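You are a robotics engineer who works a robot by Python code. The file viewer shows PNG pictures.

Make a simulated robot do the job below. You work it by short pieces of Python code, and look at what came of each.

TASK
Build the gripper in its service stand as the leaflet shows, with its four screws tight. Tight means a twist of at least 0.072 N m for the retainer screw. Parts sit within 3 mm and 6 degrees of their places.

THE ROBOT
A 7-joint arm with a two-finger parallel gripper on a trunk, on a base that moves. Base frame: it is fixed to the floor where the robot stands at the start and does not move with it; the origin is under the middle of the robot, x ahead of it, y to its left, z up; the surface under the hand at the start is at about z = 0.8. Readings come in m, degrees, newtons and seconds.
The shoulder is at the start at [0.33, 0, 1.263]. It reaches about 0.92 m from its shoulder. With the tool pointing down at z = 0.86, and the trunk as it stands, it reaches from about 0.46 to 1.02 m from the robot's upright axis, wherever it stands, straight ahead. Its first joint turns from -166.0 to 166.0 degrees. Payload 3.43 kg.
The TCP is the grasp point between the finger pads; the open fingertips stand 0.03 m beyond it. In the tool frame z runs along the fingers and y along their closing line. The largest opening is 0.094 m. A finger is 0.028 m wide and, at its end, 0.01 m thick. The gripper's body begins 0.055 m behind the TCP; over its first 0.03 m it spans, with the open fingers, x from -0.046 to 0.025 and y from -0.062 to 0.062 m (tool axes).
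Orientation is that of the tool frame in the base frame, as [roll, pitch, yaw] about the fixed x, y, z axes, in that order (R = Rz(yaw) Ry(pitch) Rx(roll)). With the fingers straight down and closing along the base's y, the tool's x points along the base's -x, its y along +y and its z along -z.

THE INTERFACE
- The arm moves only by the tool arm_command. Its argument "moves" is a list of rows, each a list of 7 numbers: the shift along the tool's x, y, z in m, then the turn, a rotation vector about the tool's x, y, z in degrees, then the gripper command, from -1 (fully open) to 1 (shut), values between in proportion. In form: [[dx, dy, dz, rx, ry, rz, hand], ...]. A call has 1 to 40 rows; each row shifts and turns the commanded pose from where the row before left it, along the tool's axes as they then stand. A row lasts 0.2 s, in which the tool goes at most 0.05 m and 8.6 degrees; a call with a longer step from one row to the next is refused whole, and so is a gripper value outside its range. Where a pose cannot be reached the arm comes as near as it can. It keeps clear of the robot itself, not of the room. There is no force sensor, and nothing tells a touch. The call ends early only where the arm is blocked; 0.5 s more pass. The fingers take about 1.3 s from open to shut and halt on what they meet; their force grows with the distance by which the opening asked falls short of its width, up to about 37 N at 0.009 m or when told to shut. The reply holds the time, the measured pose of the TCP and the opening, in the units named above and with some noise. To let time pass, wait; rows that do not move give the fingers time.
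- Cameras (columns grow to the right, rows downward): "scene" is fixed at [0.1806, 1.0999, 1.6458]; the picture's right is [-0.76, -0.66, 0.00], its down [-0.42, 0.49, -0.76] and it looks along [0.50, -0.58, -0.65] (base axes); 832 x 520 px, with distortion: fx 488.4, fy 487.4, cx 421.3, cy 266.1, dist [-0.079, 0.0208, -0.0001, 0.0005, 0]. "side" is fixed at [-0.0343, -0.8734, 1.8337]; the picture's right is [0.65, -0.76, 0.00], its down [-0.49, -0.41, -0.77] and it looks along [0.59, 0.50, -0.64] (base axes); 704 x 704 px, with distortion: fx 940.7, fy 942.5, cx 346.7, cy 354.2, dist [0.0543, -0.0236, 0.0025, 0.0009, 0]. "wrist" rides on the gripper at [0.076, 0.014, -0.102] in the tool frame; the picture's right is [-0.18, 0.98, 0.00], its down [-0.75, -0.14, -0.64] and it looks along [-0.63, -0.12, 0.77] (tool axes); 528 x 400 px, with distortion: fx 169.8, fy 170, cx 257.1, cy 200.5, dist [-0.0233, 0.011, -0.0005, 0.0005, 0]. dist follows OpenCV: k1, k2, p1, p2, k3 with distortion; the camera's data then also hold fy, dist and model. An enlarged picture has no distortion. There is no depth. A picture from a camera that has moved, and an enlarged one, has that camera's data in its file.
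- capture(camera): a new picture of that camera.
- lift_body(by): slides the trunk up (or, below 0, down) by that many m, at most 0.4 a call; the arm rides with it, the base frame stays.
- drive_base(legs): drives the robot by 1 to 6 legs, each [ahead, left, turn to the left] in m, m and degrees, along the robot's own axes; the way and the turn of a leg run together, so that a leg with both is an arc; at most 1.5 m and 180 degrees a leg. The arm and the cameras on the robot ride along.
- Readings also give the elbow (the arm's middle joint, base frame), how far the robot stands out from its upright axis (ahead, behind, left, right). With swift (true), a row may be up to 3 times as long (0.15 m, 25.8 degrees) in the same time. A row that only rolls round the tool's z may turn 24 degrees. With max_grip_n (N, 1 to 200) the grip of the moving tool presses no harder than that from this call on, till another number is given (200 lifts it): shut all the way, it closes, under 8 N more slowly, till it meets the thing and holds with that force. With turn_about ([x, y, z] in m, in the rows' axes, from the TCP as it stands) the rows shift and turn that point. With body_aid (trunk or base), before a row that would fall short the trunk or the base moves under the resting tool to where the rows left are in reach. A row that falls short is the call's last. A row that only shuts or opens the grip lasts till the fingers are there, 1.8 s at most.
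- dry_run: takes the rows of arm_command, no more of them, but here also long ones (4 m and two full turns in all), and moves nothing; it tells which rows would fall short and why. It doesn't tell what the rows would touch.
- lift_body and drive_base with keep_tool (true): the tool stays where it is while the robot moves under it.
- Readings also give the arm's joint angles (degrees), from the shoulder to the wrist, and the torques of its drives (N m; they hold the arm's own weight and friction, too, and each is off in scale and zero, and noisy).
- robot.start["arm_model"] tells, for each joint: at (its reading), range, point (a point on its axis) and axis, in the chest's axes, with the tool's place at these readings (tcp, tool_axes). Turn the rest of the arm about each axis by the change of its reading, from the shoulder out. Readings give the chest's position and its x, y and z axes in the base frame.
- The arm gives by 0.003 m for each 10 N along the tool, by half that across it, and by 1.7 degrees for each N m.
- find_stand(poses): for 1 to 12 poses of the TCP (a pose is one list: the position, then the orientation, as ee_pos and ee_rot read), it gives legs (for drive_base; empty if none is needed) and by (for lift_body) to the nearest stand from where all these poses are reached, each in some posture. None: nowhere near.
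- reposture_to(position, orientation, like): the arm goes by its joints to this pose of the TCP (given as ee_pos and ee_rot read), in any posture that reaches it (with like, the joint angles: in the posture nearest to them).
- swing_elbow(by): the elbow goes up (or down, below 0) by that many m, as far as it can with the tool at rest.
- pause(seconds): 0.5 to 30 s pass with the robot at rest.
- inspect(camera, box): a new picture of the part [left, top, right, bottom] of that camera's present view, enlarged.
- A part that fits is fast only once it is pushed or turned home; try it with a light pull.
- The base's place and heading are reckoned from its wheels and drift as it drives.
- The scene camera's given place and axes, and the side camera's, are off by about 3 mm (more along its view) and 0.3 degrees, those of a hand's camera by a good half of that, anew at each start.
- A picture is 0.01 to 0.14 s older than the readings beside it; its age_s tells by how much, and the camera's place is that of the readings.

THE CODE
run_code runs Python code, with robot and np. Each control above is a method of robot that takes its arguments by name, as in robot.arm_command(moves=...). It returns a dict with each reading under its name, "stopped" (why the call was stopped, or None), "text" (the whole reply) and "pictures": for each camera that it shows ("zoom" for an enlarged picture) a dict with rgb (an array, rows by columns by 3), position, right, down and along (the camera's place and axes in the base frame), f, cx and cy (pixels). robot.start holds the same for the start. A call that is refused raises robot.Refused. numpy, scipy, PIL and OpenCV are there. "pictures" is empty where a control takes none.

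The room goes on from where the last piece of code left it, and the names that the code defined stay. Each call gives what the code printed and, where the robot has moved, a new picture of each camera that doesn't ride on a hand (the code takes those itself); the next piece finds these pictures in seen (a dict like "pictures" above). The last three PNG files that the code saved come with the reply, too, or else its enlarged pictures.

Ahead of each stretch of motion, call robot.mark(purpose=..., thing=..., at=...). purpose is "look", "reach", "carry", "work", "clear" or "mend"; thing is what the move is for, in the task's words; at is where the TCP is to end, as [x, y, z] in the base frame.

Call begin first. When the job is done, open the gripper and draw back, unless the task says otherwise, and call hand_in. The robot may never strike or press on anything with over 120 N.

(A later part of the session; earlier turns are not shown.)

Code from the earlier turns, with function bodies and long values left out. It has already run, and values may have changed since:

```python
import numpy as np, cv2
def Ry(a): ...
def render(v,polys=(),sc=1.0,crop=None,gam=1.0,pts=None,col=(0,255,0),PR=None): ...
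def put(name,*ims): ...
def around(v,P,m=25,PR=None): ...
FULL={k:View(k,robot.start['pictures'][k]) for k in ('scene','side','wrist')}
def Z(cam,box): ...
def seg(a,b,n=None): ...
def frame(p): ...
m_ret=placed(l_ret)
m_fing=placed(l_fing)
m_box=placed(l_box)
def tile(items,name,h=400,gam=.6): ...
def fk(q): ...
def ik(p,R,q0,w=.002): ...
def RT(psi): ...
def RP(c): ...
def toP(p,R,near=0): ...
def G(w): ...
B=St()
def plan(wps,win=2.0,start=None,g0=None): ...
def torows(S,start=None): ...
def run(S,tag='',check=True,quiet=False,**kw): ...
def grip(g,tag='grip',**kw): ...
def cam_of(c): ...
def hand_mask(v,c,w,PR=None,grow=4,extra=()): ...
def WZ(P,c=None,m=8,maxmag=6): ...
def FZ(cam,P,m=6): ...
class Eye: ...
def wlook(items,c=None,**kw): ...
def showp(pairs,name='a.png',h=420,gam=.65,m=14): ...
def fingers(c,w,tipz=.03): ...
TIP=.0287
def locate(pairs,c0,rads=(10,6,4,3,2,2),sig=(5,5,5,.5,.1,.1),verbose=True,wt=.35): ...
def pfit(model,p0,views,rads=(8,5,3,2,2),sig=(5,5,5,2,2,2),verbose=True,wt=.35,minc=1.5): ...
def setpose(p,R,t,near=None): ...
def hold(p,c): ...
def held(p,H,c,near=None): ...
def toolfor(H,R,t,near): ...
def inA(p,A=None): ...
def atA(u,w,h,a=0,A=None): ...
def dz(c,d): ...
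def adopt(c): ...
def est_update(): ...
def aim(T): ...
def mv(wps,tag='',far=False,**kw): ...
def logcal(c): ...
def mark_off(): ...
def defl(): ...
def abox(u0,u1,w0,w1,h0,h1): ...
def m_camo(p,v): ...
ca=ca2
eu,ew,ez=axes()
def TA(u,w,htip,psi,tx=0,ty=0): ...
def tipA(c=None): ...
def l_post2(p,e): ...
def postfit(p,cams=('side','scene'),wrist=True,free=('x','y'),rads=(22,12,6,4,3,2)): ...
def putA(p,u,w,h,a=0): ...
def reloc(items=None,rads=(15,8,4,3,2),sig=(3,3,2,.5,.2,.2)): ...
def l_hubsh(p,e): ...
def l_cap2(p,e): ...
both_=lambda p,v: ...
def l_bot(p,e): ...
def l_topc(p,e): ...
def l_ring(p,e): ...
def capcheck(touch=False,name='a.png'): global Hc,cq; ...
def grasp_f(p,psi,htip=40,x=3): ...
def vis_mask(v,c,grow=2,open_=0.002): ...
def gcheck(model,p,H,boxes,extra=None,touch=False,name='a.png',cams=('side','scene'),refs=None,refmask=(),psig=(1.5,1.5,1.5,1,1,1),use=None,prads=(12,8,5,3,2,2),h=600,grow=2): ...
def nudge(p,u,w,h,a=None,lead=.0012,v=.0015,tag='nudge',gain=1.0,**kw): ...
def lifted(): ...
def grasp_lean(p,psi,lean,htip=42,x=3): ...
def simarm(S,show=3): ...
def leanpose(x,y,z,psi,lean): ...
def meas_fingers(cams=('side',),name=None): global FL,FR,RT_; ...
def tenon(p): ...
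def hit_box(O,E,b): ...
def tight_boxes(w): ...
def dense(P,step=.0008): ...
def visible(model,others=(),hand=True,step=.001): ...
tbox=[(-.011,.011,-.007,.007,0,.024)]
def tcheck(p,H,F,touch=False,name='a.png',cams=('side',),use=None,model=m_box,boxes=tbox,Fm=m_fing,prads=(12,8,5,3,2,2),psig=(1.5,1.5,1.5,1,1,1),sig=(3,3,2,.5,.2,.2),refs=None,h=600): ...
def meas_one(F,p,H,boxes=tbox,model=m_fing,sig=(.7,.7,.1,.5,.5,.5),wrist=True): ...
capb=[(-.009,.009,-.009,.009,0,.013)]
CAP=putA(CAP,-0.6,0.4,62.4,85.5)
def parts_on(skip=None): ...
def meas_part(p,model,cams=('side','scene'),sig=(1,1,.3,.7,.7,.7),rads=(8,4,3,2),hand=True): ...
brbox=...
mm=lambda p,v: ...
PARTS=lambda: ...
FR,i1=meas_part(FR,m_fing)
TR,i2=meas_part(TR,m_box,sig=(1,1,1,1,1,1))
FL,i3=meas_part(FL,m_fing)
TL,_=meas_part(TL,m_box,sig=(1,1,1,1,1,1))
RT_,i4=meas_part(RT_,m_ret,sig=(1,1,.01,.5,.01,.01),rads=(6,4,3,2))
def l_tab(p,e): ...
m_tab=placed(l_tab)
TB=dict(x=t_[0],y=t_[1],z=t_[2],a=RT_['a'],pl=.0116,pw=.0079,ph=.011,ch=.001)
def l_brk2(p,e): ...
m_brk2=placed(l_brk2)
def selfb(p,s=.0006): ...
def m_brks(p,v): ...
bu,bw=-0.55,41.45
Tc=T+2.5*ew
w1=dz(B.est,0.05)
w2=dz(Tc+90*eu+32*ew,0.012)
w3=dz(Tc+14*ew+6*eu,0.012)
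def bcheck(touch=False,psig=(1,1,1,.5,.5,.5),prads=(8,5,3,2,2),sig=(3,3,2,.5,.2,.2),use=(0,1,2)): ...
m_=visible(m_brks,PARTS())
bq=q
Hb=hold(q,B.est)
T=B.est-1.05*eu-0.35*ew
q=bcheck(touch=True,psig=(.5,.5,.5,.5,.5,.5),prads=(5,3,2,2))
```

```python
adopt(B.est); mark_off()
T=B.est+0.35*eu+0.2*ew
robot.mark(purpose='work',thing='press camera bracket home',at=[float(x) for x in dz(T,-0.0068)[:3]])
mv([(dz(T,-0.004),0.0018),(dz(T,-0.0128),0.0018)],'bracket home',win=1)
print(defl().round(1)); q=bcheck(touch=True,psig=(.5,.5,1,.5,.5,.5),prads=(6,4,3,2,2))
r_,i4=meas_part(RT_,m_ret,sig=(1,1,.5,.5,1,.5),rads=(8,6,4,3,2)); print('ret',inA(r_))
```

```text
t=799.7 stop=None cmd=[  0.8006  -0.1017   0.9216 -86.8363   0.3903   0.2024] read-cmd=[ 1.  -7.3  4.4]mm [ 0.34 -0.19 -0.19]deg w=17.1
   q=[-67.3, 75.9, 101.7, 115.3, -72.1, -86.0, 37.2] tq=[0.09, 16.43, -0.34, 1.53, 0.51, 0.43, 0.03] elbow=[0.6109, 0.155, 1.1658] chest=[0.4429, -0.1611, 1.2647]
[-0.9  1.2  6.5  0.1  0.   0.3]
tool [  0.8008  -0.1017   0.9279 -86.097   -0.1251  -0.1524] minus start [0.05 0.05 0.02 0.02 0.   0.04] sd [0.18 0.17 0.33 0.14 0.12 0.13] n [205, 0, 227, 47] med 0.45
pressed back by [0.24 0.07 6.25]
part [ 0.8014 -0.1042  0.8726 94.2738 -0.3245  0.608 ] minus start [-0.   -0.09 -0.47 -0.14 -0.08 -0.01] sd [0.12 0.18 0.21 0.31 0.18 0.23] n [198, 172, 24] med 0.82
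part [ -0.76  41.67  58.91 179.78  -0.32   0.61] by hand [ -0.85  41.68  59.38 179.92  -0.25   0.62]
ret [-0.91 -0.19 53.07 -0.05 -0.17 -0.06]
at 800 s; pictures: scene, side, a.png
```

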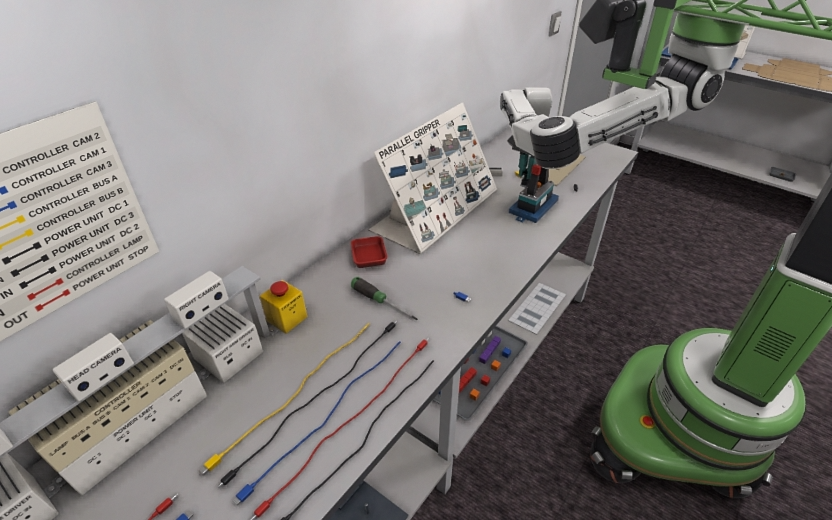

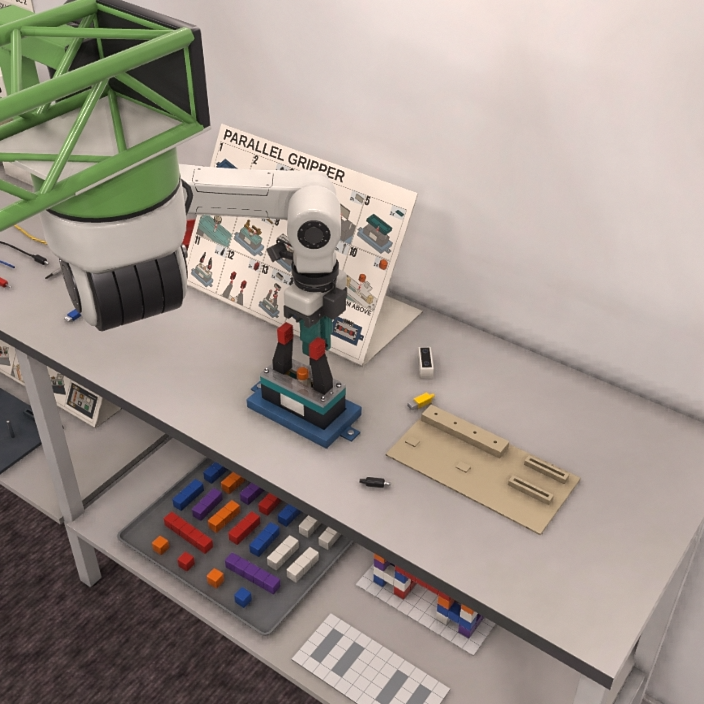

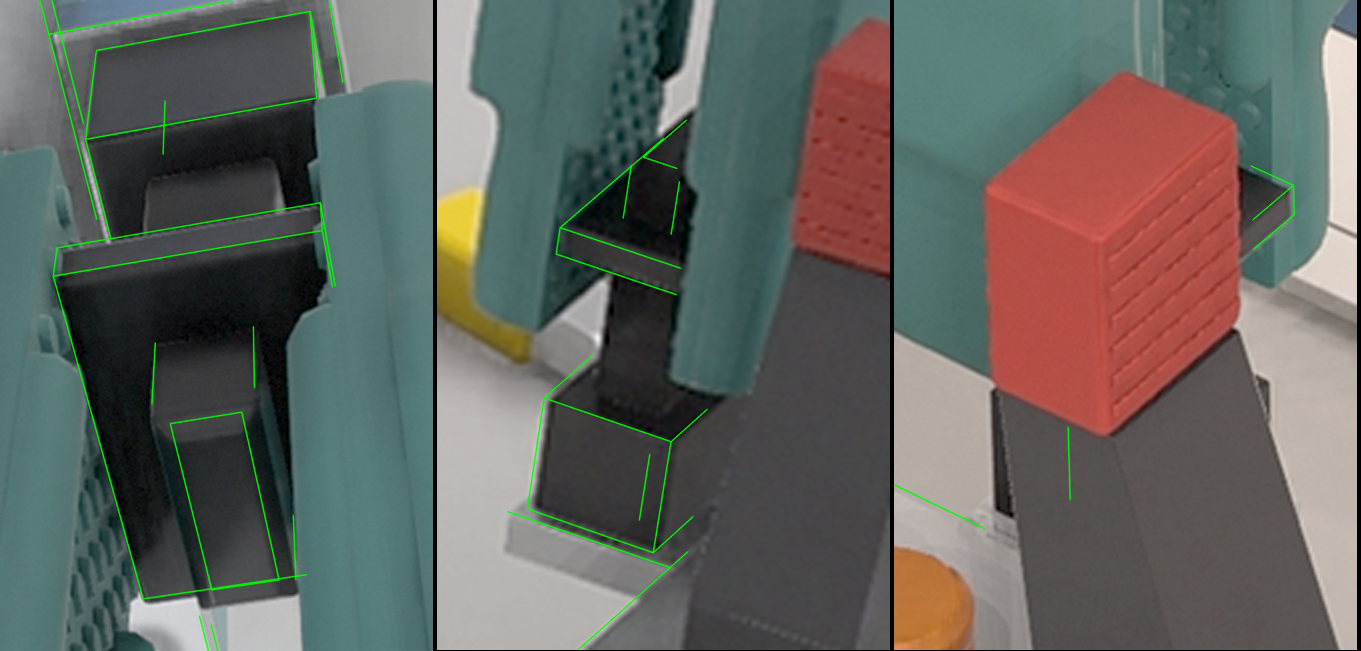

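```python
def restack2(cams=('side','scene')):
    global RT_,TB,FL,FR,TL,TR,CAP
    r_,_=meas_part(RT_,m_ret,sig=(1,1,.01,.5,.01,.01),rads=(8,6,4,3,2),cams=cams)
    R0,t0=frame(RT_); R1,t1_=frame(r_); D_=R1@R0.T
    def mvp(p):
        R,t=frame(p); return setpose(p,D_@R,t1_+D_@(t-t0))
    TB,FL,FR,TL,TR,CAP=[mvp(p) for p in(TB,FL,FR,TL,TR,CAP)]; RT_=r_; print('ret',inA(RT_),'tab',inA(TB))
restack2(); q=bcheck(touch=True,psig=(.5,.5,1,.5,.5,.5),prads=(6,4,3,2,2)); z0=B.est[2]
T=B.cmd+B.err; T[2]=z0+0.0018
mv([(T,0.003)],'light pull',win=1)
print(defl().round(1)); restack2(); q=bcheck(touch=True,psig=(.5,.5,1,.5,.5,.5),prads=(6,4,3,2,2))
r_,i4=meas_part(RT_,m_ret,sig=(1,1,.5,.5,1,.5),rads=(8,6,4,3,2)); print('ret',inA(r_))
```

```text
ret [-0.94 -0.14 53.04 -0.04 -0.04 -0.04] tab [-0.91 40.9  58.87 -0.04 -0.   -0.  ]
tool [  0.8002  -0.1015   0.9278 -85.8832  -0.106   -0.17  ] minus start [ 0.03  0.03 -0.01  0.03  0.01  0.03] sd [0.18 0.17 0.33 0.14 0.12 0.13] n [210, 0, 227, 47] med 0.44
pressed back by [-0.36  0.26  6.2 ]
part [ 0.8009 -0.104   0.8727 94.532  -0.3266  0.5106] minus start [ 0.01 -0.09 -0.34 -0.09 -0.06 -0.09] sd [0.11 0.17 0.19 0.3  0.17 0.23] n [202, 172, 23] med 0.57
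part [  -1.02   41.12   58.99 -179.97   -0.33    0.51] by hand [  -1.11   41.12   59.33 -179.87   -0.27    0.6 ]
t=800.7 stop=None cmd=[  0.8006  -0.1017   0.9296 -86.8363   0.3903   0.2024] read-cmd=[ 0.7 -7.4 -3.4]mm [ 0.34 -0.08 -0.28]deg w=17.1
   q=[-67.4, 75.9, 101.6, 115.6, -72.0, -86.1, 37.0] tq=[-0.64, 21.93, -8.76, 3.98, -1.66, 0.29, 0.11] elbow=[0.6119, 0.1584, 1.1677] chest=[0.4427, -0.1613, 1.2632]
[-1.1  1.1 -1.3  0.1  0.1  0.2]
ret [-1.   -0.26 53.04 -0.01 -0.04 -0.04] tab [-0.99 40.78 58.87 -0.01 -0.    0.  ]
tool [  0.8002  -0.1015   0.9279 -85.9148  -0.0661  -0.1111] minus start [0.06 0.05 0.08 0.02 0.   0.03] sd [0.18 0.18 0.32 0.13 0.12 0.13] n [204, 0, 228, 45] med 0.46
pressed back by [-0.45  0.25 -1.69]
part [ 0.8007 -0.104   0.8728 94.4944 -0.2533  0.4754] minus start [ 0.01 -0.07 -0.3  -0.1  -0.04 -0.08] sd [0.11 0.17 0.2  0.3  0.17 0.23] n [200, 182, 23] med 0.59
part [ -1.08  40.99  59.13 180.    -0.25   0.48] by hand [  -1.15   40.98   59.44 -179.9    -0.21    0.56]
ret [-0.94 -0.33 53.16 -0.01  0.03 -0.05]
at 801 s; pictures: scene, side, a.png
```

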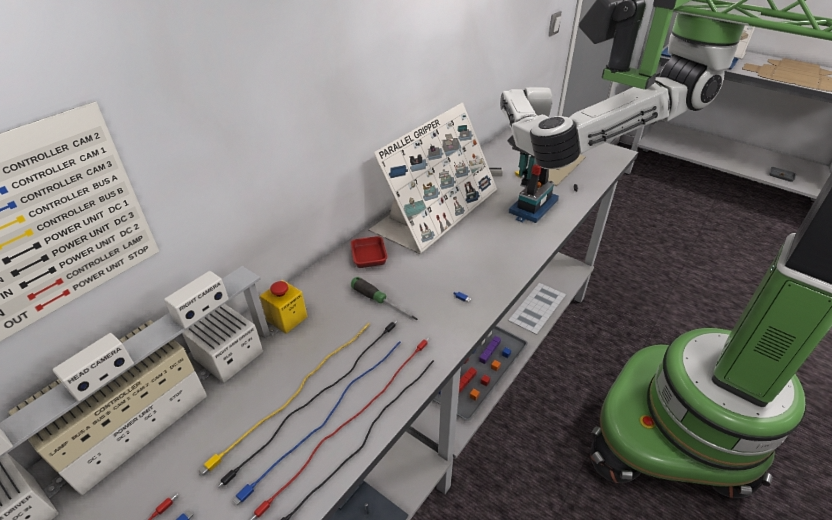

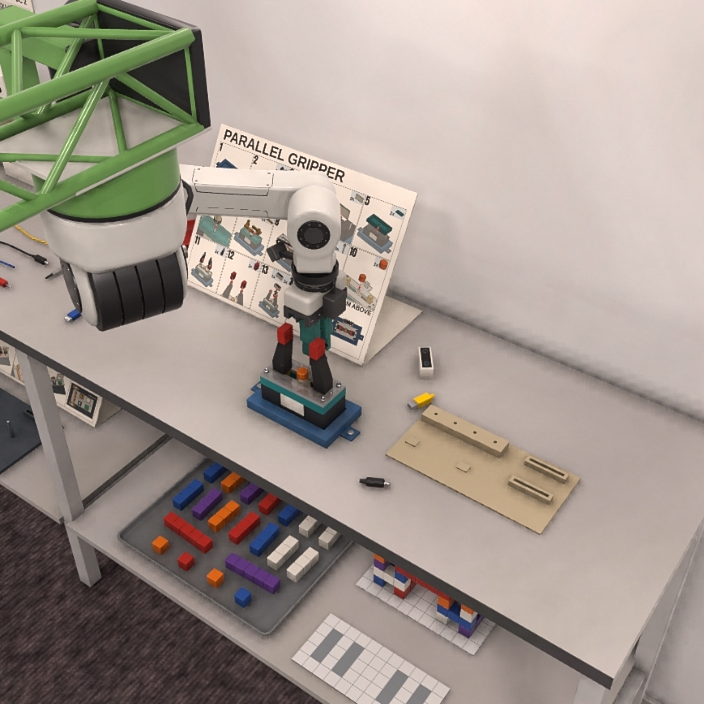

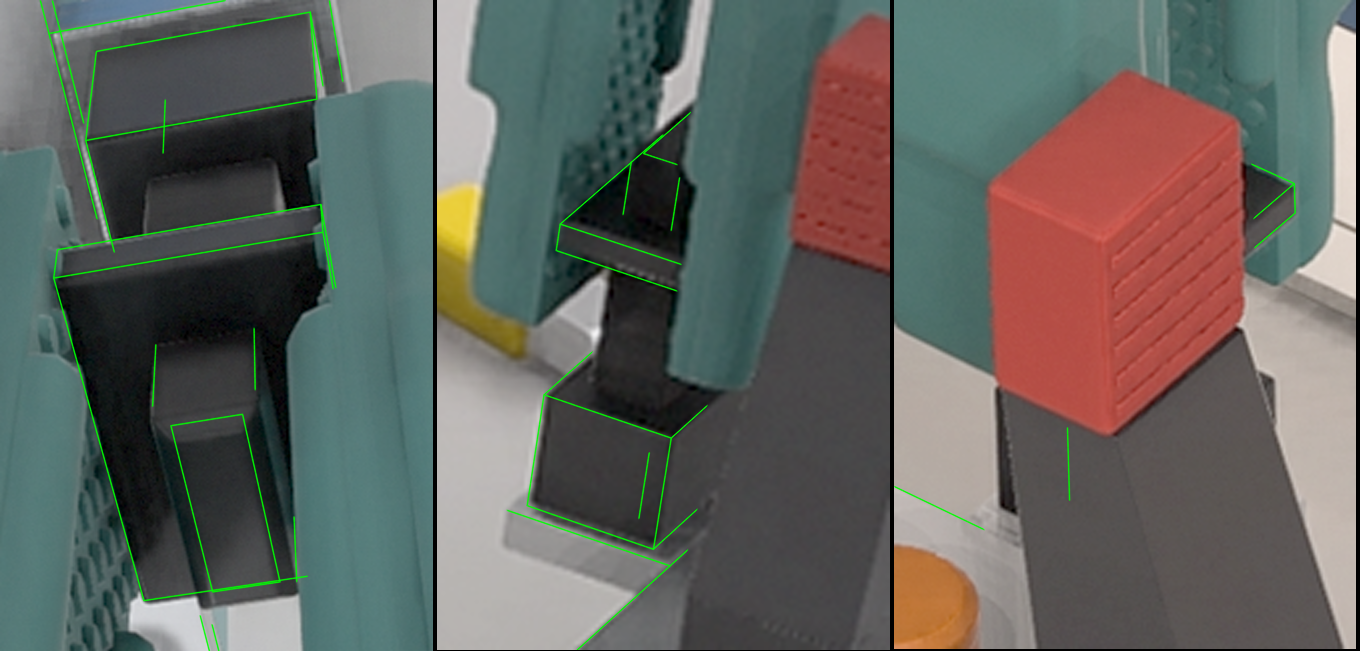

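```python
BR=dict(q); BR['z']-=0.0002
def armpts(q=None):
    q=np.array(B.r['joint angles'],float) if q is None else q
    Cp=np.array(B.r['chest position']); Ca=np.array(B.r['chest axes']).T
    p,R,pts=fk(q); return Ca@p+Cp,Ca@R,pts@Ca.T+Cp
p,R,pts=armpts(); off=B.est[:3]-p; pts=pts+off; print(off.round(4))
def wrist_geo(pts,R):
    f=pts[4]-pts[3]; # forearm axis from the model: perpendicular to the J6 axis
    w=pts[5]; d=w-pts[4]; z=R[:,2]
    # J6 axis a: perpendicular to tool z, with d.a=-0.0646 (offset to the forearm's left)
    dh=d-z*(d@z); n=np.linalg.norm(dh); e1=dh/n; e2=np.cross(z,e1)
    c=-0.0646/n; a=c*e1+np.sqrt(1-c*c)*e2
    if np.cross(e1,a)[2]<0: a=c*e1-np.sqrt(1-c*c)*e2
    return w,a
w,a=wrist_geo(pts,R); print(w,a)
def ring(c,a,r):
    e1=np.cross(a,[0,0,1.]); e1/=np.linalg.norm(e1); e2=np.cross(a,e1); t=np.linspace(0,2*np.pi,40)
    return c+r*(np.cos(t)[:,None]*e1+np.sin(t)[:,None]*e2)
P=[ring(w+a*s,a,.04) for s in(-.035,.03,.065,.10)]+[seg(pts[4],w+a*.0646)]
ims=[]
for k in('side','scene'):
    v=FZ(k,P,m=20); ims.append(render(v,P,1,None,.8))
put('a.png',*ims)
LE=[seg([0.902,-0.111,0.8037],[1.05,-0.099,1.07]),seg([1.05,-0.099,1.07],[1.019,0.314,1.07])]
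v=Z('side',[340,170,460,400]); v2=Z('scene',[440,90,520,210]); put('b.png',render(v,LE+m_camo(ca,v),1.2,None,.8),render(v2,LE+m_camo(ca,v2),1.2,None,.8))
```

```text
[-0.0004  0.0074  0.0021]
[ 0.7998 -0.1025  1.1329] [0.76   0.6499 0.0045]
at 801 s; pictures: a.png, b.png
```

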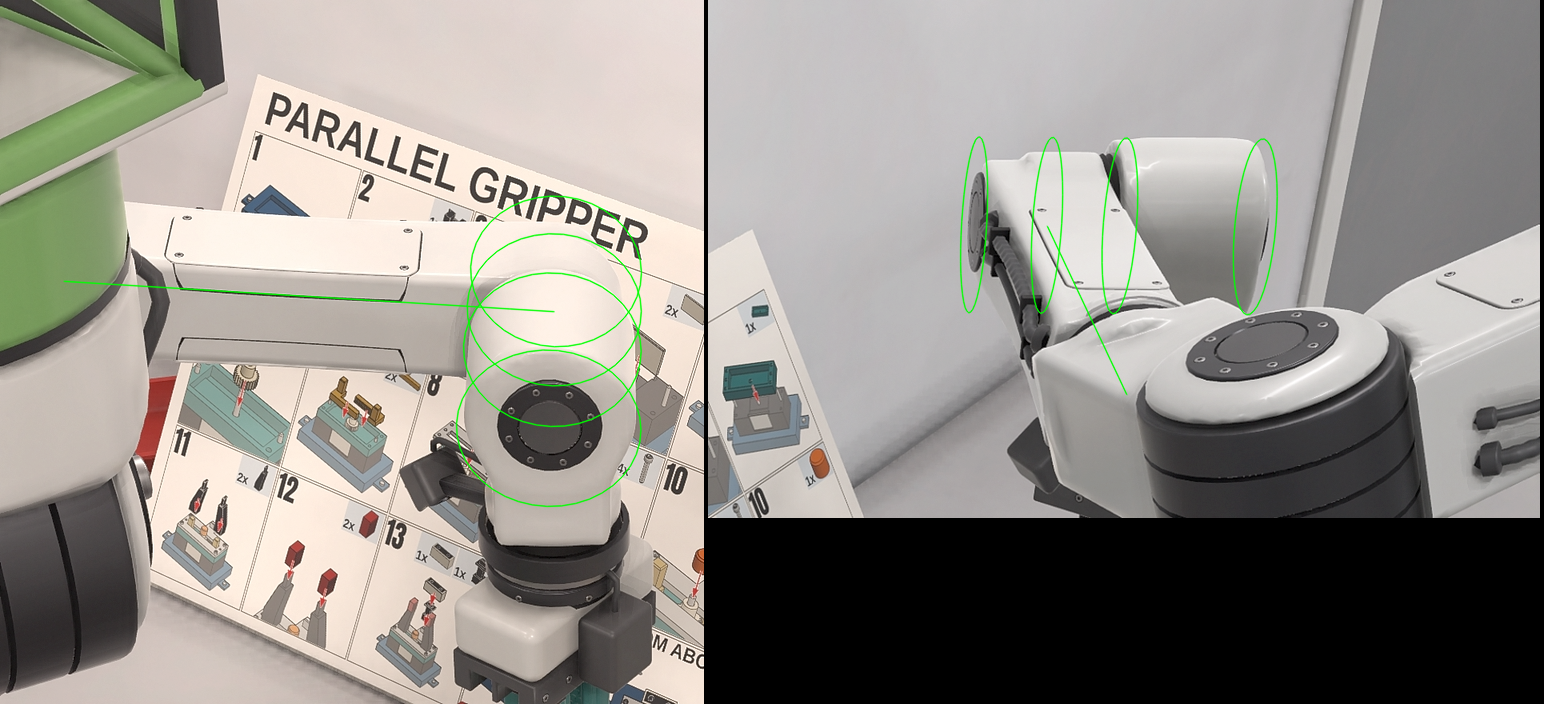

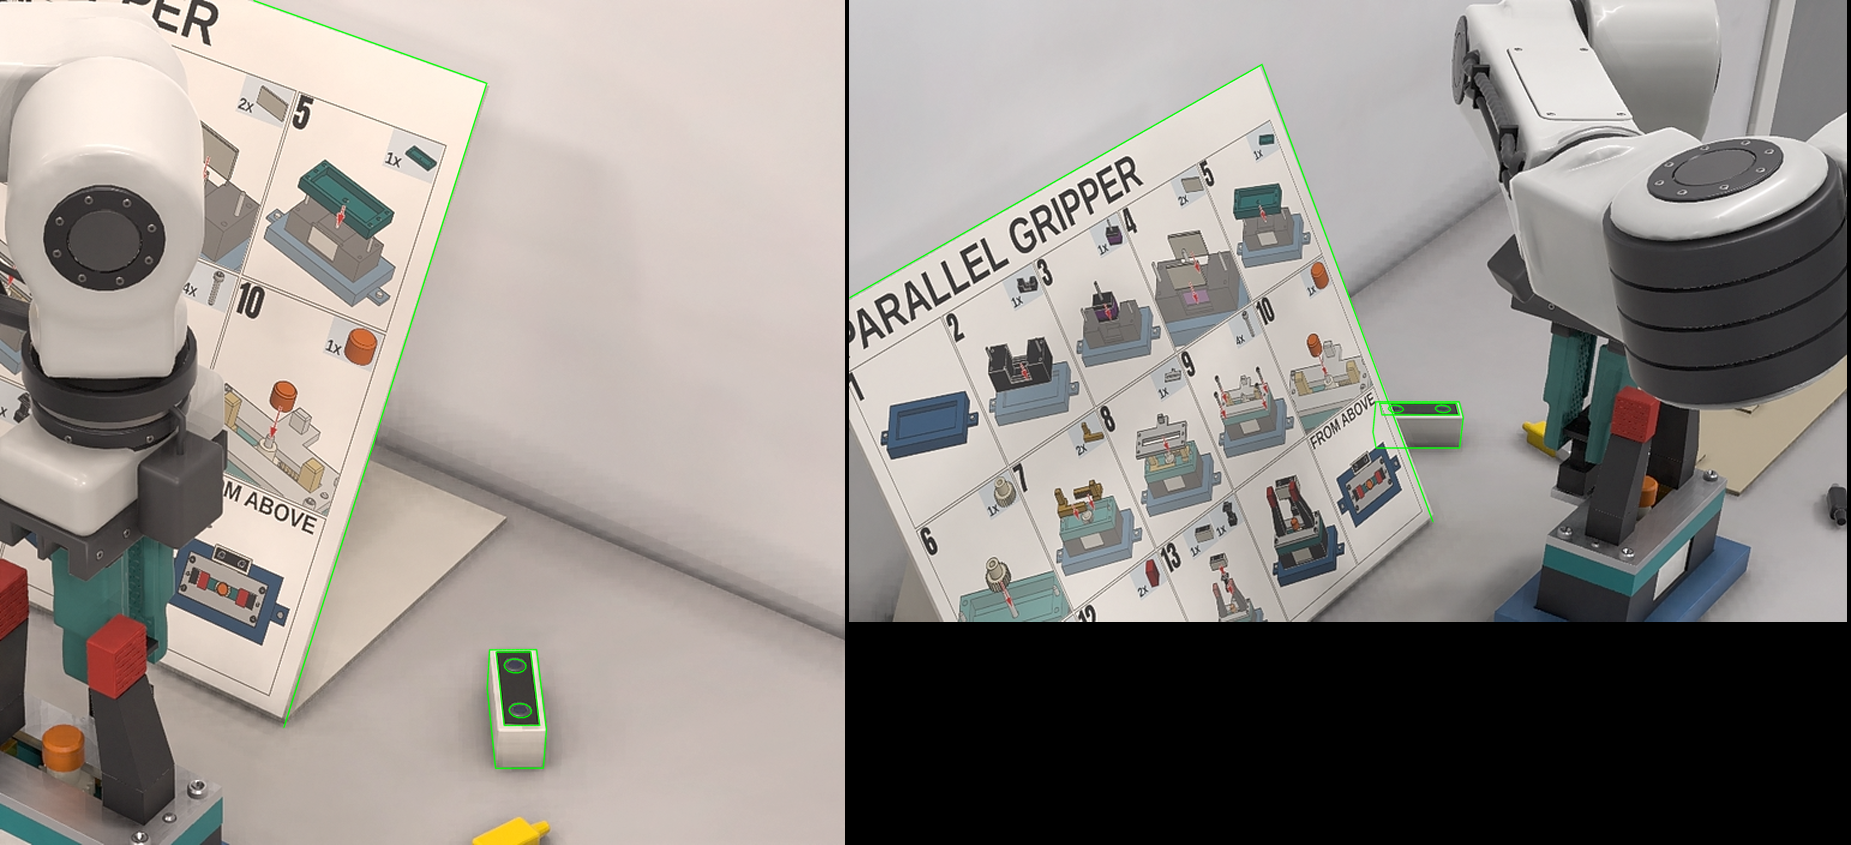

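```python
def boxpts(b,n=5):
    g=np.stack(np.meshgrid(*[np.linspace(b[2*i],b[2*i+1],max(2,int((b[2*i+1]-b[2*i])/(0.002 if n>5 else 0.008))+1)) for i in range(3)],indexing='ij'),-1)
    m=np.zeros(g.shape[:3],bool); m[[0,-1]]=True; m[:,[0,-1]]=True; m[:,:,[0,-1]]=True
    return g[m]
def handcloud(w,fine=False):
    n=9 if fine else 5
    o=[boxpts(b,n) for b in[(-.026,.026,-.063,.063,-.115,-.054),(-.047,0,-.022,.022,-.11,-.052),(-.04,.04,-.04,.04,-.17,-.11),(.02,.105,-.012,.04,-.15,-.085)]]
    for s in(-1,1):
        for (a,b,z0,z1,h) in((0,.0112,0,TIP,.0136),(0,.0152,-.055,0,.0142)):
            y=sorted([s*(w/2+a),s*(w/2+b)]); o.append(boxpts((-h,h,y[0],y[1],z0,z1),n))
    return np.vstack(o)
def armcloud(s,q0):
    Cp=np.array(B.r['chest position']); Ca=np.array(B.r['chest axes']).T
    q=np.array(ik(Ca.T@(s[:3]-off-Cp),Ca.T@RP(s),q0)[0]); p,R,pts=armpts(q); pts=pts+off
    w,a=wrist_geo(pts,R); e=w+a*.0646; f=e-pts[4]; f/=np.linalg.norm(f)
    C=[ring(w+a*t,a,.041) for t in np.linspace(-.04,.10,8)]+[ring(pts[4]+(e-pts[4])*t,f,.048) for t in np.linspace(-.3,.9,10)]+[ring(pts[3]+[0,0,d],np.array([0,.001,1.]),.06) for d in(-.06,0,.06)]
    return np.vstack(C),q,pts
L0=np.array([0.902,-0.111,0.8037]); L1=np.array([1.05,-0.099,1.07])-L0; L2=np.array([0.869,0.306,0.8037])-L0
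def d_leaf(X):
    A=np.stack([L1,L2],1); ab=np.clip(np.linalg.lstsq(A,(X-L0).T,rcond=None)[0],0,1); return np.linalg.norm(X-L0-(A@ab).T,axis=1).min()
def d_wall(X): return ((1.115-(X[:,1]+0.3)*0.078)-X[:,0]).min()
def d_parts(X,parts):
    d=1
    for p,bb in parts:
        R,t=frame(p); Y=(X-t)@R
        for b in bb: d=min(d,np.linalg.norm(np.maximum(0,np.maximum(np.array(b[0::2])-Y,Y-np.array(b[1::2]))),axis=1).min())
    return d
fbox2=[(-.011,.011,-.011,.011,0,.018),(-.011,.0125,-.011,.011,.018,.033),(-.0065,.0145,-.0105,.0105,.033,.048),(-.002,.016,-.0102,.0102,.048,.062)]
def gcam(psi,lean,e,htip):
    R,t=frame(ca); tip=t+R@np.array([e,0,htip])/1000; Rt=RT(psi)@Ry(-lean); return toP(tip-Rt[:,2]*TIP,Rt,psi)
q0=np.array(B.r['joint angles'],float)
for psi,sg in((ca['a'],1),(ca['a']-180,-1)):
  for lean in(15,20,25,30):
    for e in(0,8):
        s=gcam(psi,sg*lean,e,11); 
        qq=q0.copy()
        for t in np.linspace(0.1,1,6): C,qq,pts=armcloud(B.est+(s-B.est)*t,qq)
        Hc_=handcloud(.034)@RP(s).T+s[:3]
        H_=hold({**ca,'ax':0,'ay':0},s); Tp=toolfor(H_,*atA(-1,40.8,100.4,0 if sg>0 else 180),-85)
        dd=[d_parts(handcloud(w,True)@RP(Tp).T+Tp[:3],[(FL,fbox2),(FR,fbox2),(TL,tbox),(TR,tbox)]) for w in(.0216,.028)]
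        print(f'psi {psi:.0f} lean {lean} e {e}: arm-leaf {d_leaf(C)*1e3:.0f} hand-leaf {d_leaf(Hc_)*1e3:.0f} wall {min(d_wall(C),d_wall(Hc_))*1e3:.0f} | placed psi {Tp[3]:.0f} to fingers {dd[0]*1e3:.1f} open {dd[1]*1e3:.1f} | elbow',pts[3].round(2),qq.round(0))
```

```text
psi 41 lean 15 e 0: arm-leaf 54 hand-leaf 40 wall 88 | placed psi -86 to fingers 3.9 open 0.7 | elbow [0.69 0.01 1.04] [-39.  52.  79.  86. -36. -94. -80.]
psi 41 lean 15 e 8: arm-leaf 47 hand-leaf 33 wall 82 | placed psi -86 to fingers 8.4 open 6.7 | elbow [0.7  0.01 1.05] [-39.  53.  79.  85. -37. -93. -79.]
psi 41 lean 20 e 0: arm-leaf 72 hand-leaf 47 wall 102 | placed psi -86 to fingers 3.8 open 0.6 | elbow [0.69 0.   1.03] [-39.  50.  79.  90. -30. -96. -81.]
psi 41 lean 20 e 8: arm-leaf 65 hand-leaf 40 wall 95 | placed psi -86 to fingers 5.4 open 3.8 | elbow [0.69 0.01 1.04] [-39.  51.  79.  88. -30. -95. -80.]
psi 41 lean 25 e 0: arm-leaf 90 hand-leaf 54 wall 108 | placed psi -86 to fingers 3.8 open 0.6 | elbow [ 0.68 -0.    1.02] [-39.  48.  80.  93. -23. -97. -82.]
psi 41 lean 25 e 8: arm-leaf 83 hand-leaf 47 wall 101 | placed psi -86 to fingers 3.9 open 0.7 | elbow [0.68 0.   1.03] [-39.  49.  79.  91. -23. -96. -81.]
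psi 41 lean 30 e 0: arm-leaf 108 hand-leaf 60 wall 110 | placed psi -86 to fingers 3.8 open 0.6 | elbow [ 0.67 -0.    1.01] [-40.  47.  80.  95. -16. -98. -83.]
psi 41 lean 30 e 8: arm-leaf 100 hand-leaf 53 wall 103 | placed psi -86 to fingers 3.9 open 0.7 | elbow [ 0.68 -0.    1.02] [-40.  47.  80.  94. -17. -97. -82.]
psi -139 lean 15 e 0: arm-leaf 58 hand-leaf 39 wall 54 | placed psi -86 to fingers 4.8 open 1.6 | elbow [0.75 0.02 1.16] [-35.  76. 106.  83. -62. -74.  83.]
psi -139 lean 15 e 8: arm-leaf 50 hand-leaf 33 wall 48 | placed psi -86 to fingers 8.9 open 6.0 | elbow [0.75 0.02 1.16] [-35.  76. 106.  82. -62. -73.  84.]
psi -139 lean 20 e 0: arm-leaf 77 hand-leaf 43 wall 64 | placed psi -86 to fingers 4.7 open 1.5 | elbow [0.76 0.02 1.17] [-33.  77. 108.  85. -57. -75.  77.]
psi -139 lean 20 e 8: arm-leaf 71 hand-leaf 40 wall 57 | placed psi -86 to fingers 6.1 open 4.1 | elbow [0.76 0.02 1.17] [-34.  77. 108.  84. -57. -74.  79.]
psi -139 lean 25 e 0: arm-leaf 94 hand-leaf 48 wall 74 | placed psi -86 to fingers 4.7 open 1.5 | elbow [0.76 0.01 1.17] [-32.  78. 110.  88. -52. -76.  72.]
psi -139 lean 25 e 8: arm-leaf 87 hand-leaf 44 wall 68 | placed psi -86 to fingers 4.8 open 1.6 | elbow [0.76 0.01 1.17] [-32.  78. 110.  87. -53. -75.  73.]
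psi -139 lean 30 e 0: arm-leaf 108 hand-leaf 56 wall 85 | placed psi -86 to fingers 4.6 open 1.4 | elbow [0.77 0.   1.18] [-30.  78. 112.  89. -48. -78.  67.]
psi -139 lean 30 e 8: arm-leaf 102 hand-leaf 51 wall 78 | placed psi -86 to fingers 4.7 open 1.5 | elbow [0.77 0.   1.18] [-30.  78. 112.  88. -48. -78.  68.]
at 801 s; pictures: none, as the robot has not moved
```

```python
T=B.cmd+B.err; T[2]=z0-0.0003
robot.mark(purpose='clear',thing='camera bracket',at=[float(x) for x in dz(T,0.036)[:3]])
S=np.array([np.r_[aim(T),1.0],np.r_[aim(T),G(0.028)]]); run(S,'let go bracket',quiet=True); est_update(); print(B.r['width'])
Tg=gcam(ca['a']-180,-15,8,10.5); print(Tg)
w1=dz(B.est+2*ew,0.04); w1b=dz(w1+30*ew,0.004); w1b[3]-=6
hov=dz(Tg,0.022); w2=dz(Tg,0.06); w2[:2]+=[-0.022,-0.004]
B.err=np.zeros(6)
S=plan([(w1,0.016),(w1b,0.025),(w2,0.04,None,8),(hov,0.016)],2); S[5:,6]=G(0.038)
qq=np.array(B.r['joint angles'],float)
allp=[(FL,fbox2),(FR,fbox2),(TL,tbox),(TR,tbox),(BR,brbox)]
for i,s in enumerate(list(S)+[np.r_[Tg,G(.038)]]):
    C,qq,pts=armcloud(s[:6],qq); Hc_=handcloud((1-s[6])*.047,True)@RP(s).T+s[:3]
    print(i,s[:4].round(3),f'arm-leaf {d_leaf(C)*1e3:.0f} hand-leaf {d_leaf(Hc_)*1e3:.0f} wall {min(d_wall(C),d_wall(Hc_))*1e3:.0f} parts {d_parts(np.vstack([C,Hc_]),allp)*1e3:.1f}')
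print(robot.dry_run(moves=torows(S))['text'])
```

```text
0.0277
[   0.971    -0.1911    0.842  -139.0513    9.8307  -11.3295]
0 [  0.801  -0.102   0.931 -86.755] arm-leaf 150 hand-leaf 114 wall 193 parts 4.4
1 [  0.801  -0.102   0.943 -86.518] arm-leaf 155 hand-leaf 119 wall 193 parts 3.8
2 [  0.803  -0.102   0.958 -86.454] arm-leaf 161 hand-leaf 124 wall 191 parts 7.7
3 [  0.815  -0.101   0.968 -88.542] arm-leaf 156 hand-leaf 118 wall 181 parts 15.2
4 [  0.835  -0.105   0.967 -93.801] arm-leaf 142 hand-leaf 100 wall 163 parts 15.1
5 [   0.854   -0.117    0.959 -100.762] arm-leaf 127 hand-leaf 75 wall 150 parts 19.4
6 [   0.873   -0.132    0.948 -108.175] arm-leaf 112 hand-leaf 56 wall 139 parts 34.9
7 [   0.891   -0.147    0.937 -115.588] arm-leaf 99 hand-leaf 50 wall 128 parts 50.8
8 [   0.909   -0.162    0.926 -123.001] arm-leaf 90 hand-leaf 35 wall 112 parts 64.7
9 [   0.928   -0.178    0.915 -130.414] arm-leaf 86 hand-leaf 32 wall 92 parts 78.5
10 [   0.944   -0.19     0.903 -136.49 ] arm-leaf 83 hand-leaf 30 wall 75 parts 88.3
11 [   0.955   -0.194    0.891 -138.986] arm-leaf 77 hand-leaf 31 wall 63 parts 94.6
12 [   0.963   -0.193    0.877 -139.051] arm-leaf 67 hand-leaf 31 wall 55 parts 98.2
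13 [   0.969   -0.192    0.867 -139.051] arm-leaf 59 hand-leaf 32 wall 50 parts 101.7
14 [   0.971   -0.191    0.864 -139.051] arm-leaf 57 hand-leaf 33 wall 48 parts 102.9
15 [   0.971   -0.191    0.842 -139.051] arm-leaf 50 hand-leaf 33 wall 48 parts 101.4
every row is in reach
at 802 s; pictures: scene, side
```

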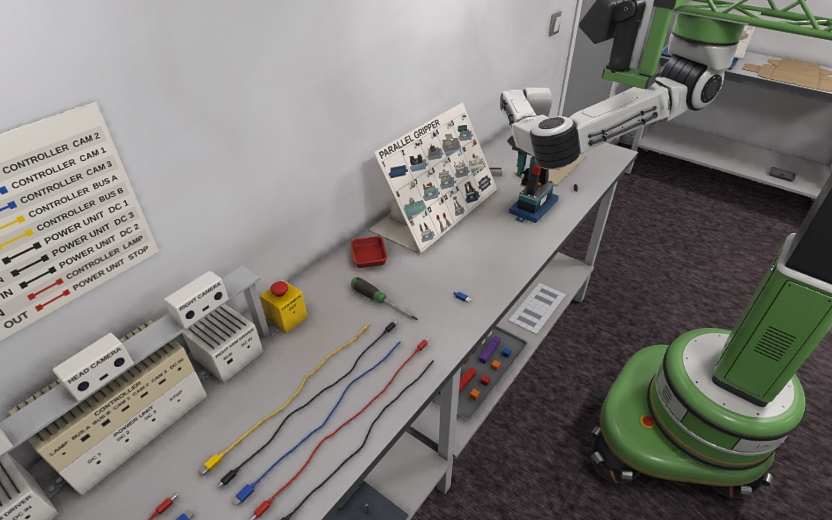

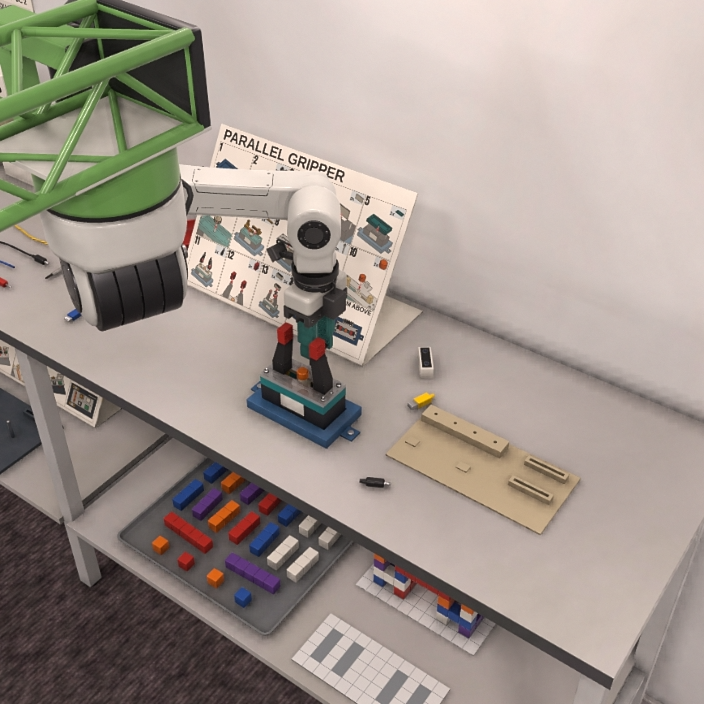

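```python
w2m=(w1b+w2)/2; w2m[:2]+=[-0.008,-0.014]
S=plan([(w1,0.016),(w1b,0.025),(w2m,0.04,None,8),(w2,0.04,None,8),(hov,0.016)],2); S[5:,6]=G(0.038)
qq=np.array(B.r['joint angles'],float); dm=[]
for i,s in enumerate(S):
    C,qq,pts=armcloud(s[:6],qq); Hc_=handcloud((1-s[6])*.047,True)@RP(s).T+s[:3]; dm.append([d_leaf(np.vstack([C,Hc_])),d_parts(np.vstack([C,Hc_]),allp)])
print((np.array(dm).T*1e3).round(0))
assert np.min(dm,0)[0]>.028 and np.min(dm,0)[1]>.003
robot.mark(purpose='reach',thing='camera',at=[float(x) for x in Tg[:3]])
run(S,'to camera'); est_update()
ca.setdefault('ax',0); ca.setdefault('ay',0)
prs=wlook([(m_camo,ca)],m=20)
c=locate(prs,B.est,rads=(30,20,12,8,4,3,2),sig=(5,5,1.5,.7,.2,.2)); logcal(c); adopt(c); mark_off()
vs=[FZ(k,m_camo(ca,FULL[k])+fingers(c,B.r['width'],TIP)) for k in ('side','scene')]
mm=lambda p,v:m_camo(p,v)+(fingers(B.est,B.r['width'],TIP) if v.cam!='wrist' else [])
tile([(m_camo,ca,prs[0][0])]+[(mm,ca,v) for v in vs],'a.png',600)
print((Tg-B.est).round(4))
C,qq,pts=armcloud(Tg,np.array(B.r['joint angles'],float)); print('arm to leaflet at the grasp',d_leaf(C))
put('b.png',render(prs[0][0],(),1.6,None,.7))
```

```text
[[114. 119. 124. 118. 101.  78.  65.  62.  42.  38.  32.  31.  31.  32.  33.]
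 [  4.   4.   8.  15.  15.  18.  33.  47.  62.  80.  89.  95.  98. 102. 103.]]
t=804.9 stop=None cmd=[   0.971    -0.1911    0.864  -139.0513    9.8307  -11.3295] read-cmd=[ 1.8 -8.6 -1.8]mm [ 0.14  0.15 -0.27]deg w=37.8
   q=[-35.5, 76.7, 104.4, 83.7, -62.1, -75.6, 84.1] tq=[-0.17, 26.7, -7.41, 3.03, -0.72, 0.38, 0.05] elbow=[0.7517, 0.0196, 1.1707] chest=[0.4434, -0.1623, 1.2664]
tool [   0.9705   -0.1898    0.863  -138.7089    9.8397  -11.3061] minus start [-0.47  1.34 -0.99  0.34  0.01  0.02] sd [0.26 0.19 0.65 0.32 0.19 0.2 ] n [124] med 0.45
[ 0.0005 -0.0013 -0.021  -0.3424 -0.0089 -0.0233]
arm to leaflet at the grasp 0.04984560027814748
at 805 s; pictures: scene, side, a.png, b.png
```

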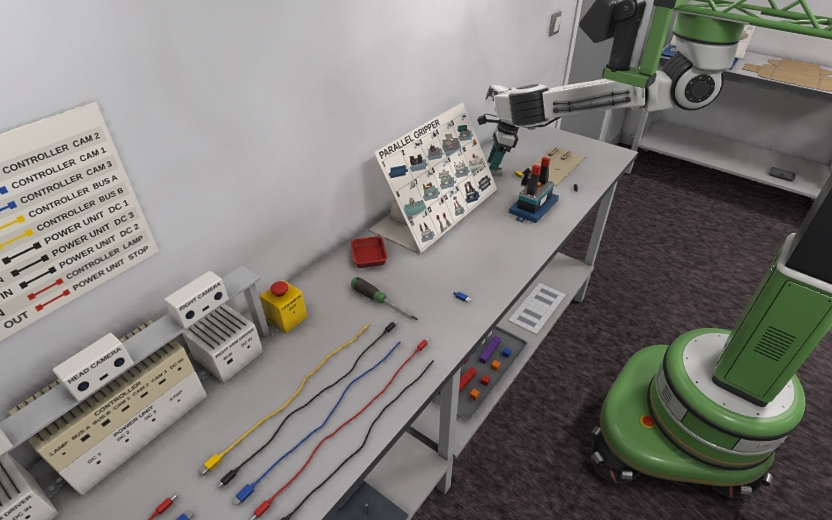

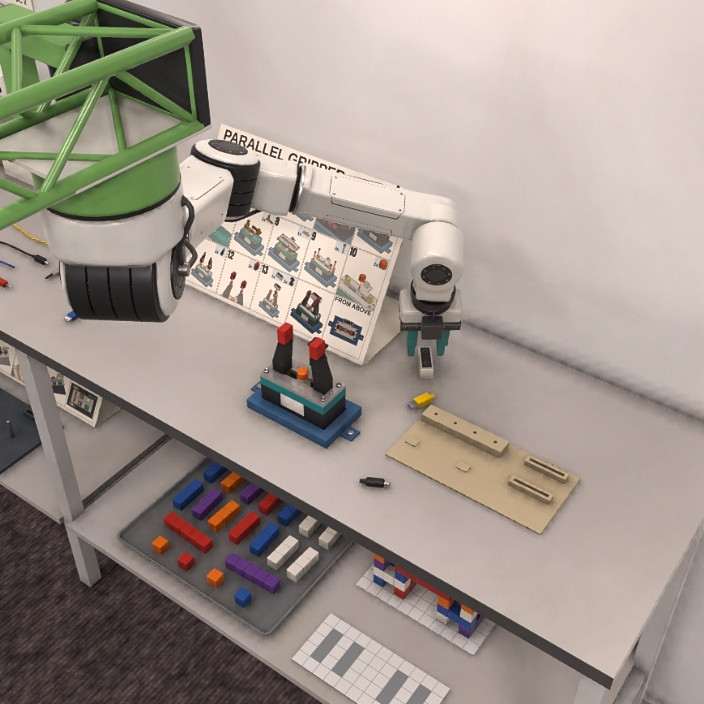

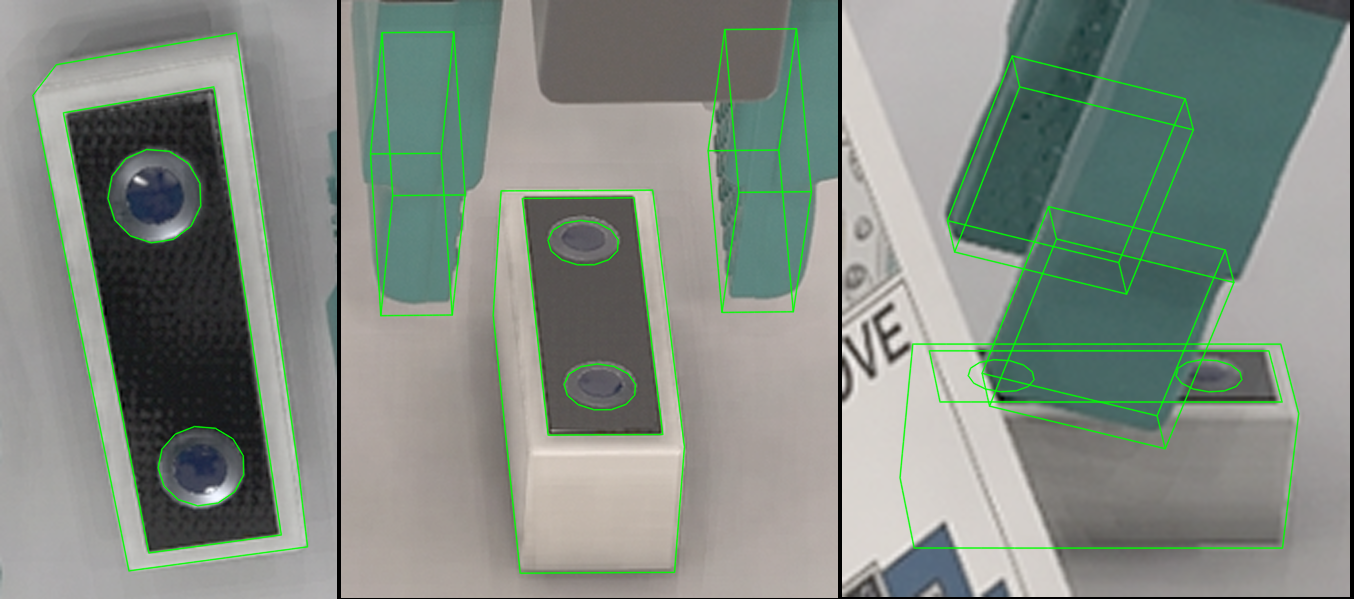

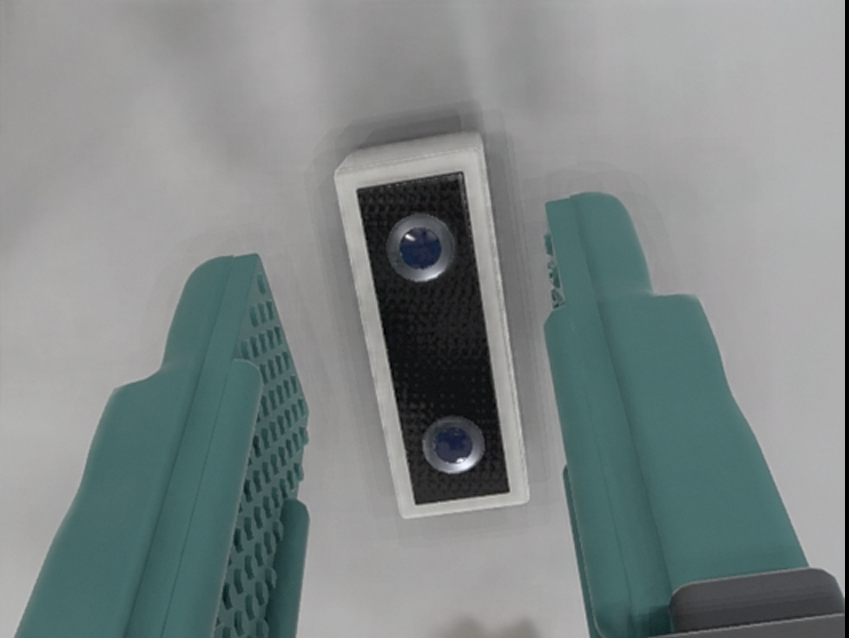

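```python
PARTS=lambda:[(FL,fbox2),(FR,fbox2),(TL,tbox),(TR,tbox),(CAP,capb),(BR,brbox)]
restack2()
FL,i1=meas_part(FL,m_fing); FR,i2=meas_part(FR,m_fing); TL,_=meas_part(TL,m_box,sig=(1,1,1,1,1,1)); TR,_=meas_part(TR,m_box,sig=(1,1,1,1,1,1))
b0=putA(BR,*inA(TB)[:2],58.9,180+inA(TB)[3]); BR=b0
BR,i3=meas_part(BR,m_brks,sig=(.4,.4,.2,.7,.4,.4),rads=(6,4,3,2))
def btenon(p):
    R,t=frame(p); X=t+R@np.array([0,0,p['H']]); return inA(dict(x=X[0],y=X[1],z=X[2],a=p['a']))[:4]
print('FR',inA(FR),'TR',inA(TR),'\nFL',inA(FL),'TL',inA(TL),'\nBR',inA(BR),btenon(BR)); tile(i3,'b.png',600)
T=dz(Tg,-0.001)
mv([(dz(T,0.012),0.007),(dz(T,0.005),0.007),(T,0.004)],'down on camera',win=1.5,quiet=True)
prs=wlook([(m_camo,ca)],m=14)
c=locate(prs,B.est,rads=(15,8,4,3,2),sig=(2,2,1,.5,.1,.1)); logcal(c); adopt(c); mark_off(); print((Tg-B.est).round(4))
grip(1.0)
vs=[WZ(m_camo(ca,Eye(cam_of(B.est)[0])),m=14)]+[FZ(k,m_camo(ca,FULL[k])) for k in('side','scene')]
for v in vs: v.m=None
m_=visible(m_camo)
kq=pfit(m_,ca,vs[:2],sig=(1.5,1.5,.3,1,.5,.5),rads=(14,10,6,4,3,2))
Hk=hold(kq,B.est); print(Hk[1]*1000)
tile([(m_,kq,v) for v in vs],'a.png',600)
```

```text
ret [-0.94 -0.28 53.04 -0.1  -0.04 -0.04] tab [-0.87 40.75 58.87 -0.1   0.    0.  ]
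FR [  39.13   -0.31   59.86 -179.58   -0.18    0.21] TR [ 29.81  -0.65 121.97  91.22   0.29  -0.6 ] 
FL [-40.43  -0.38  60.08   0.23  -0.23  -0.09] TL [-31.46  -0.02 122.04  91.25   0.43  -0.11] 
BR [  -0.91   40.73   58.95 -179.95    0.05    0.09] [  -0.99   40.77  109.4  -179.95]
tool [   0.9707   -0.19      0.8414 -138.96      9.8307  -11.3213] minus start [-0.3   1.17  0.34  0.09 -0.    0.01] sd [0.19 0.11 0.46 0.25 0.1  0.1 ] n [124] med 0.40
[ 0.0003 -0.0012  0.0007 -0.0913  0.     -0.0082]
t=807.4 stop=None cmd=[   0.9707   -0.19      0.8414 -139.3937    9.8218  -11.3528] read-cmd=[ 1.9 -9.7 -1.4]mm [-0.02  0.06 -0.33]deg w=21.2
   q=[-35.0, 74.8, 105.2, 81.6, -60.6, -73.9, 85.0] tq=[-0.23, 26.8, -7.16, 2.59, -0.8, 0.32, 0.05] elbow=[0.7534, 0.0176, 1.1603] chest=[0.4433, -0.1623, 1.2664]
part [ 0.97   -0.1912  0.8042 41.5434 -0.2203  0.0005] minus start [-0.53  0.32  0.38  0.59 -0.22  0.  ] sd [0.12 0.11 0.15 0.16 0.27 0.33] n [267, 191] med 0.41
[-10.8788   0.4766  35.5815]
at 807 s; pictures: scene, side, b.png, a.png
```

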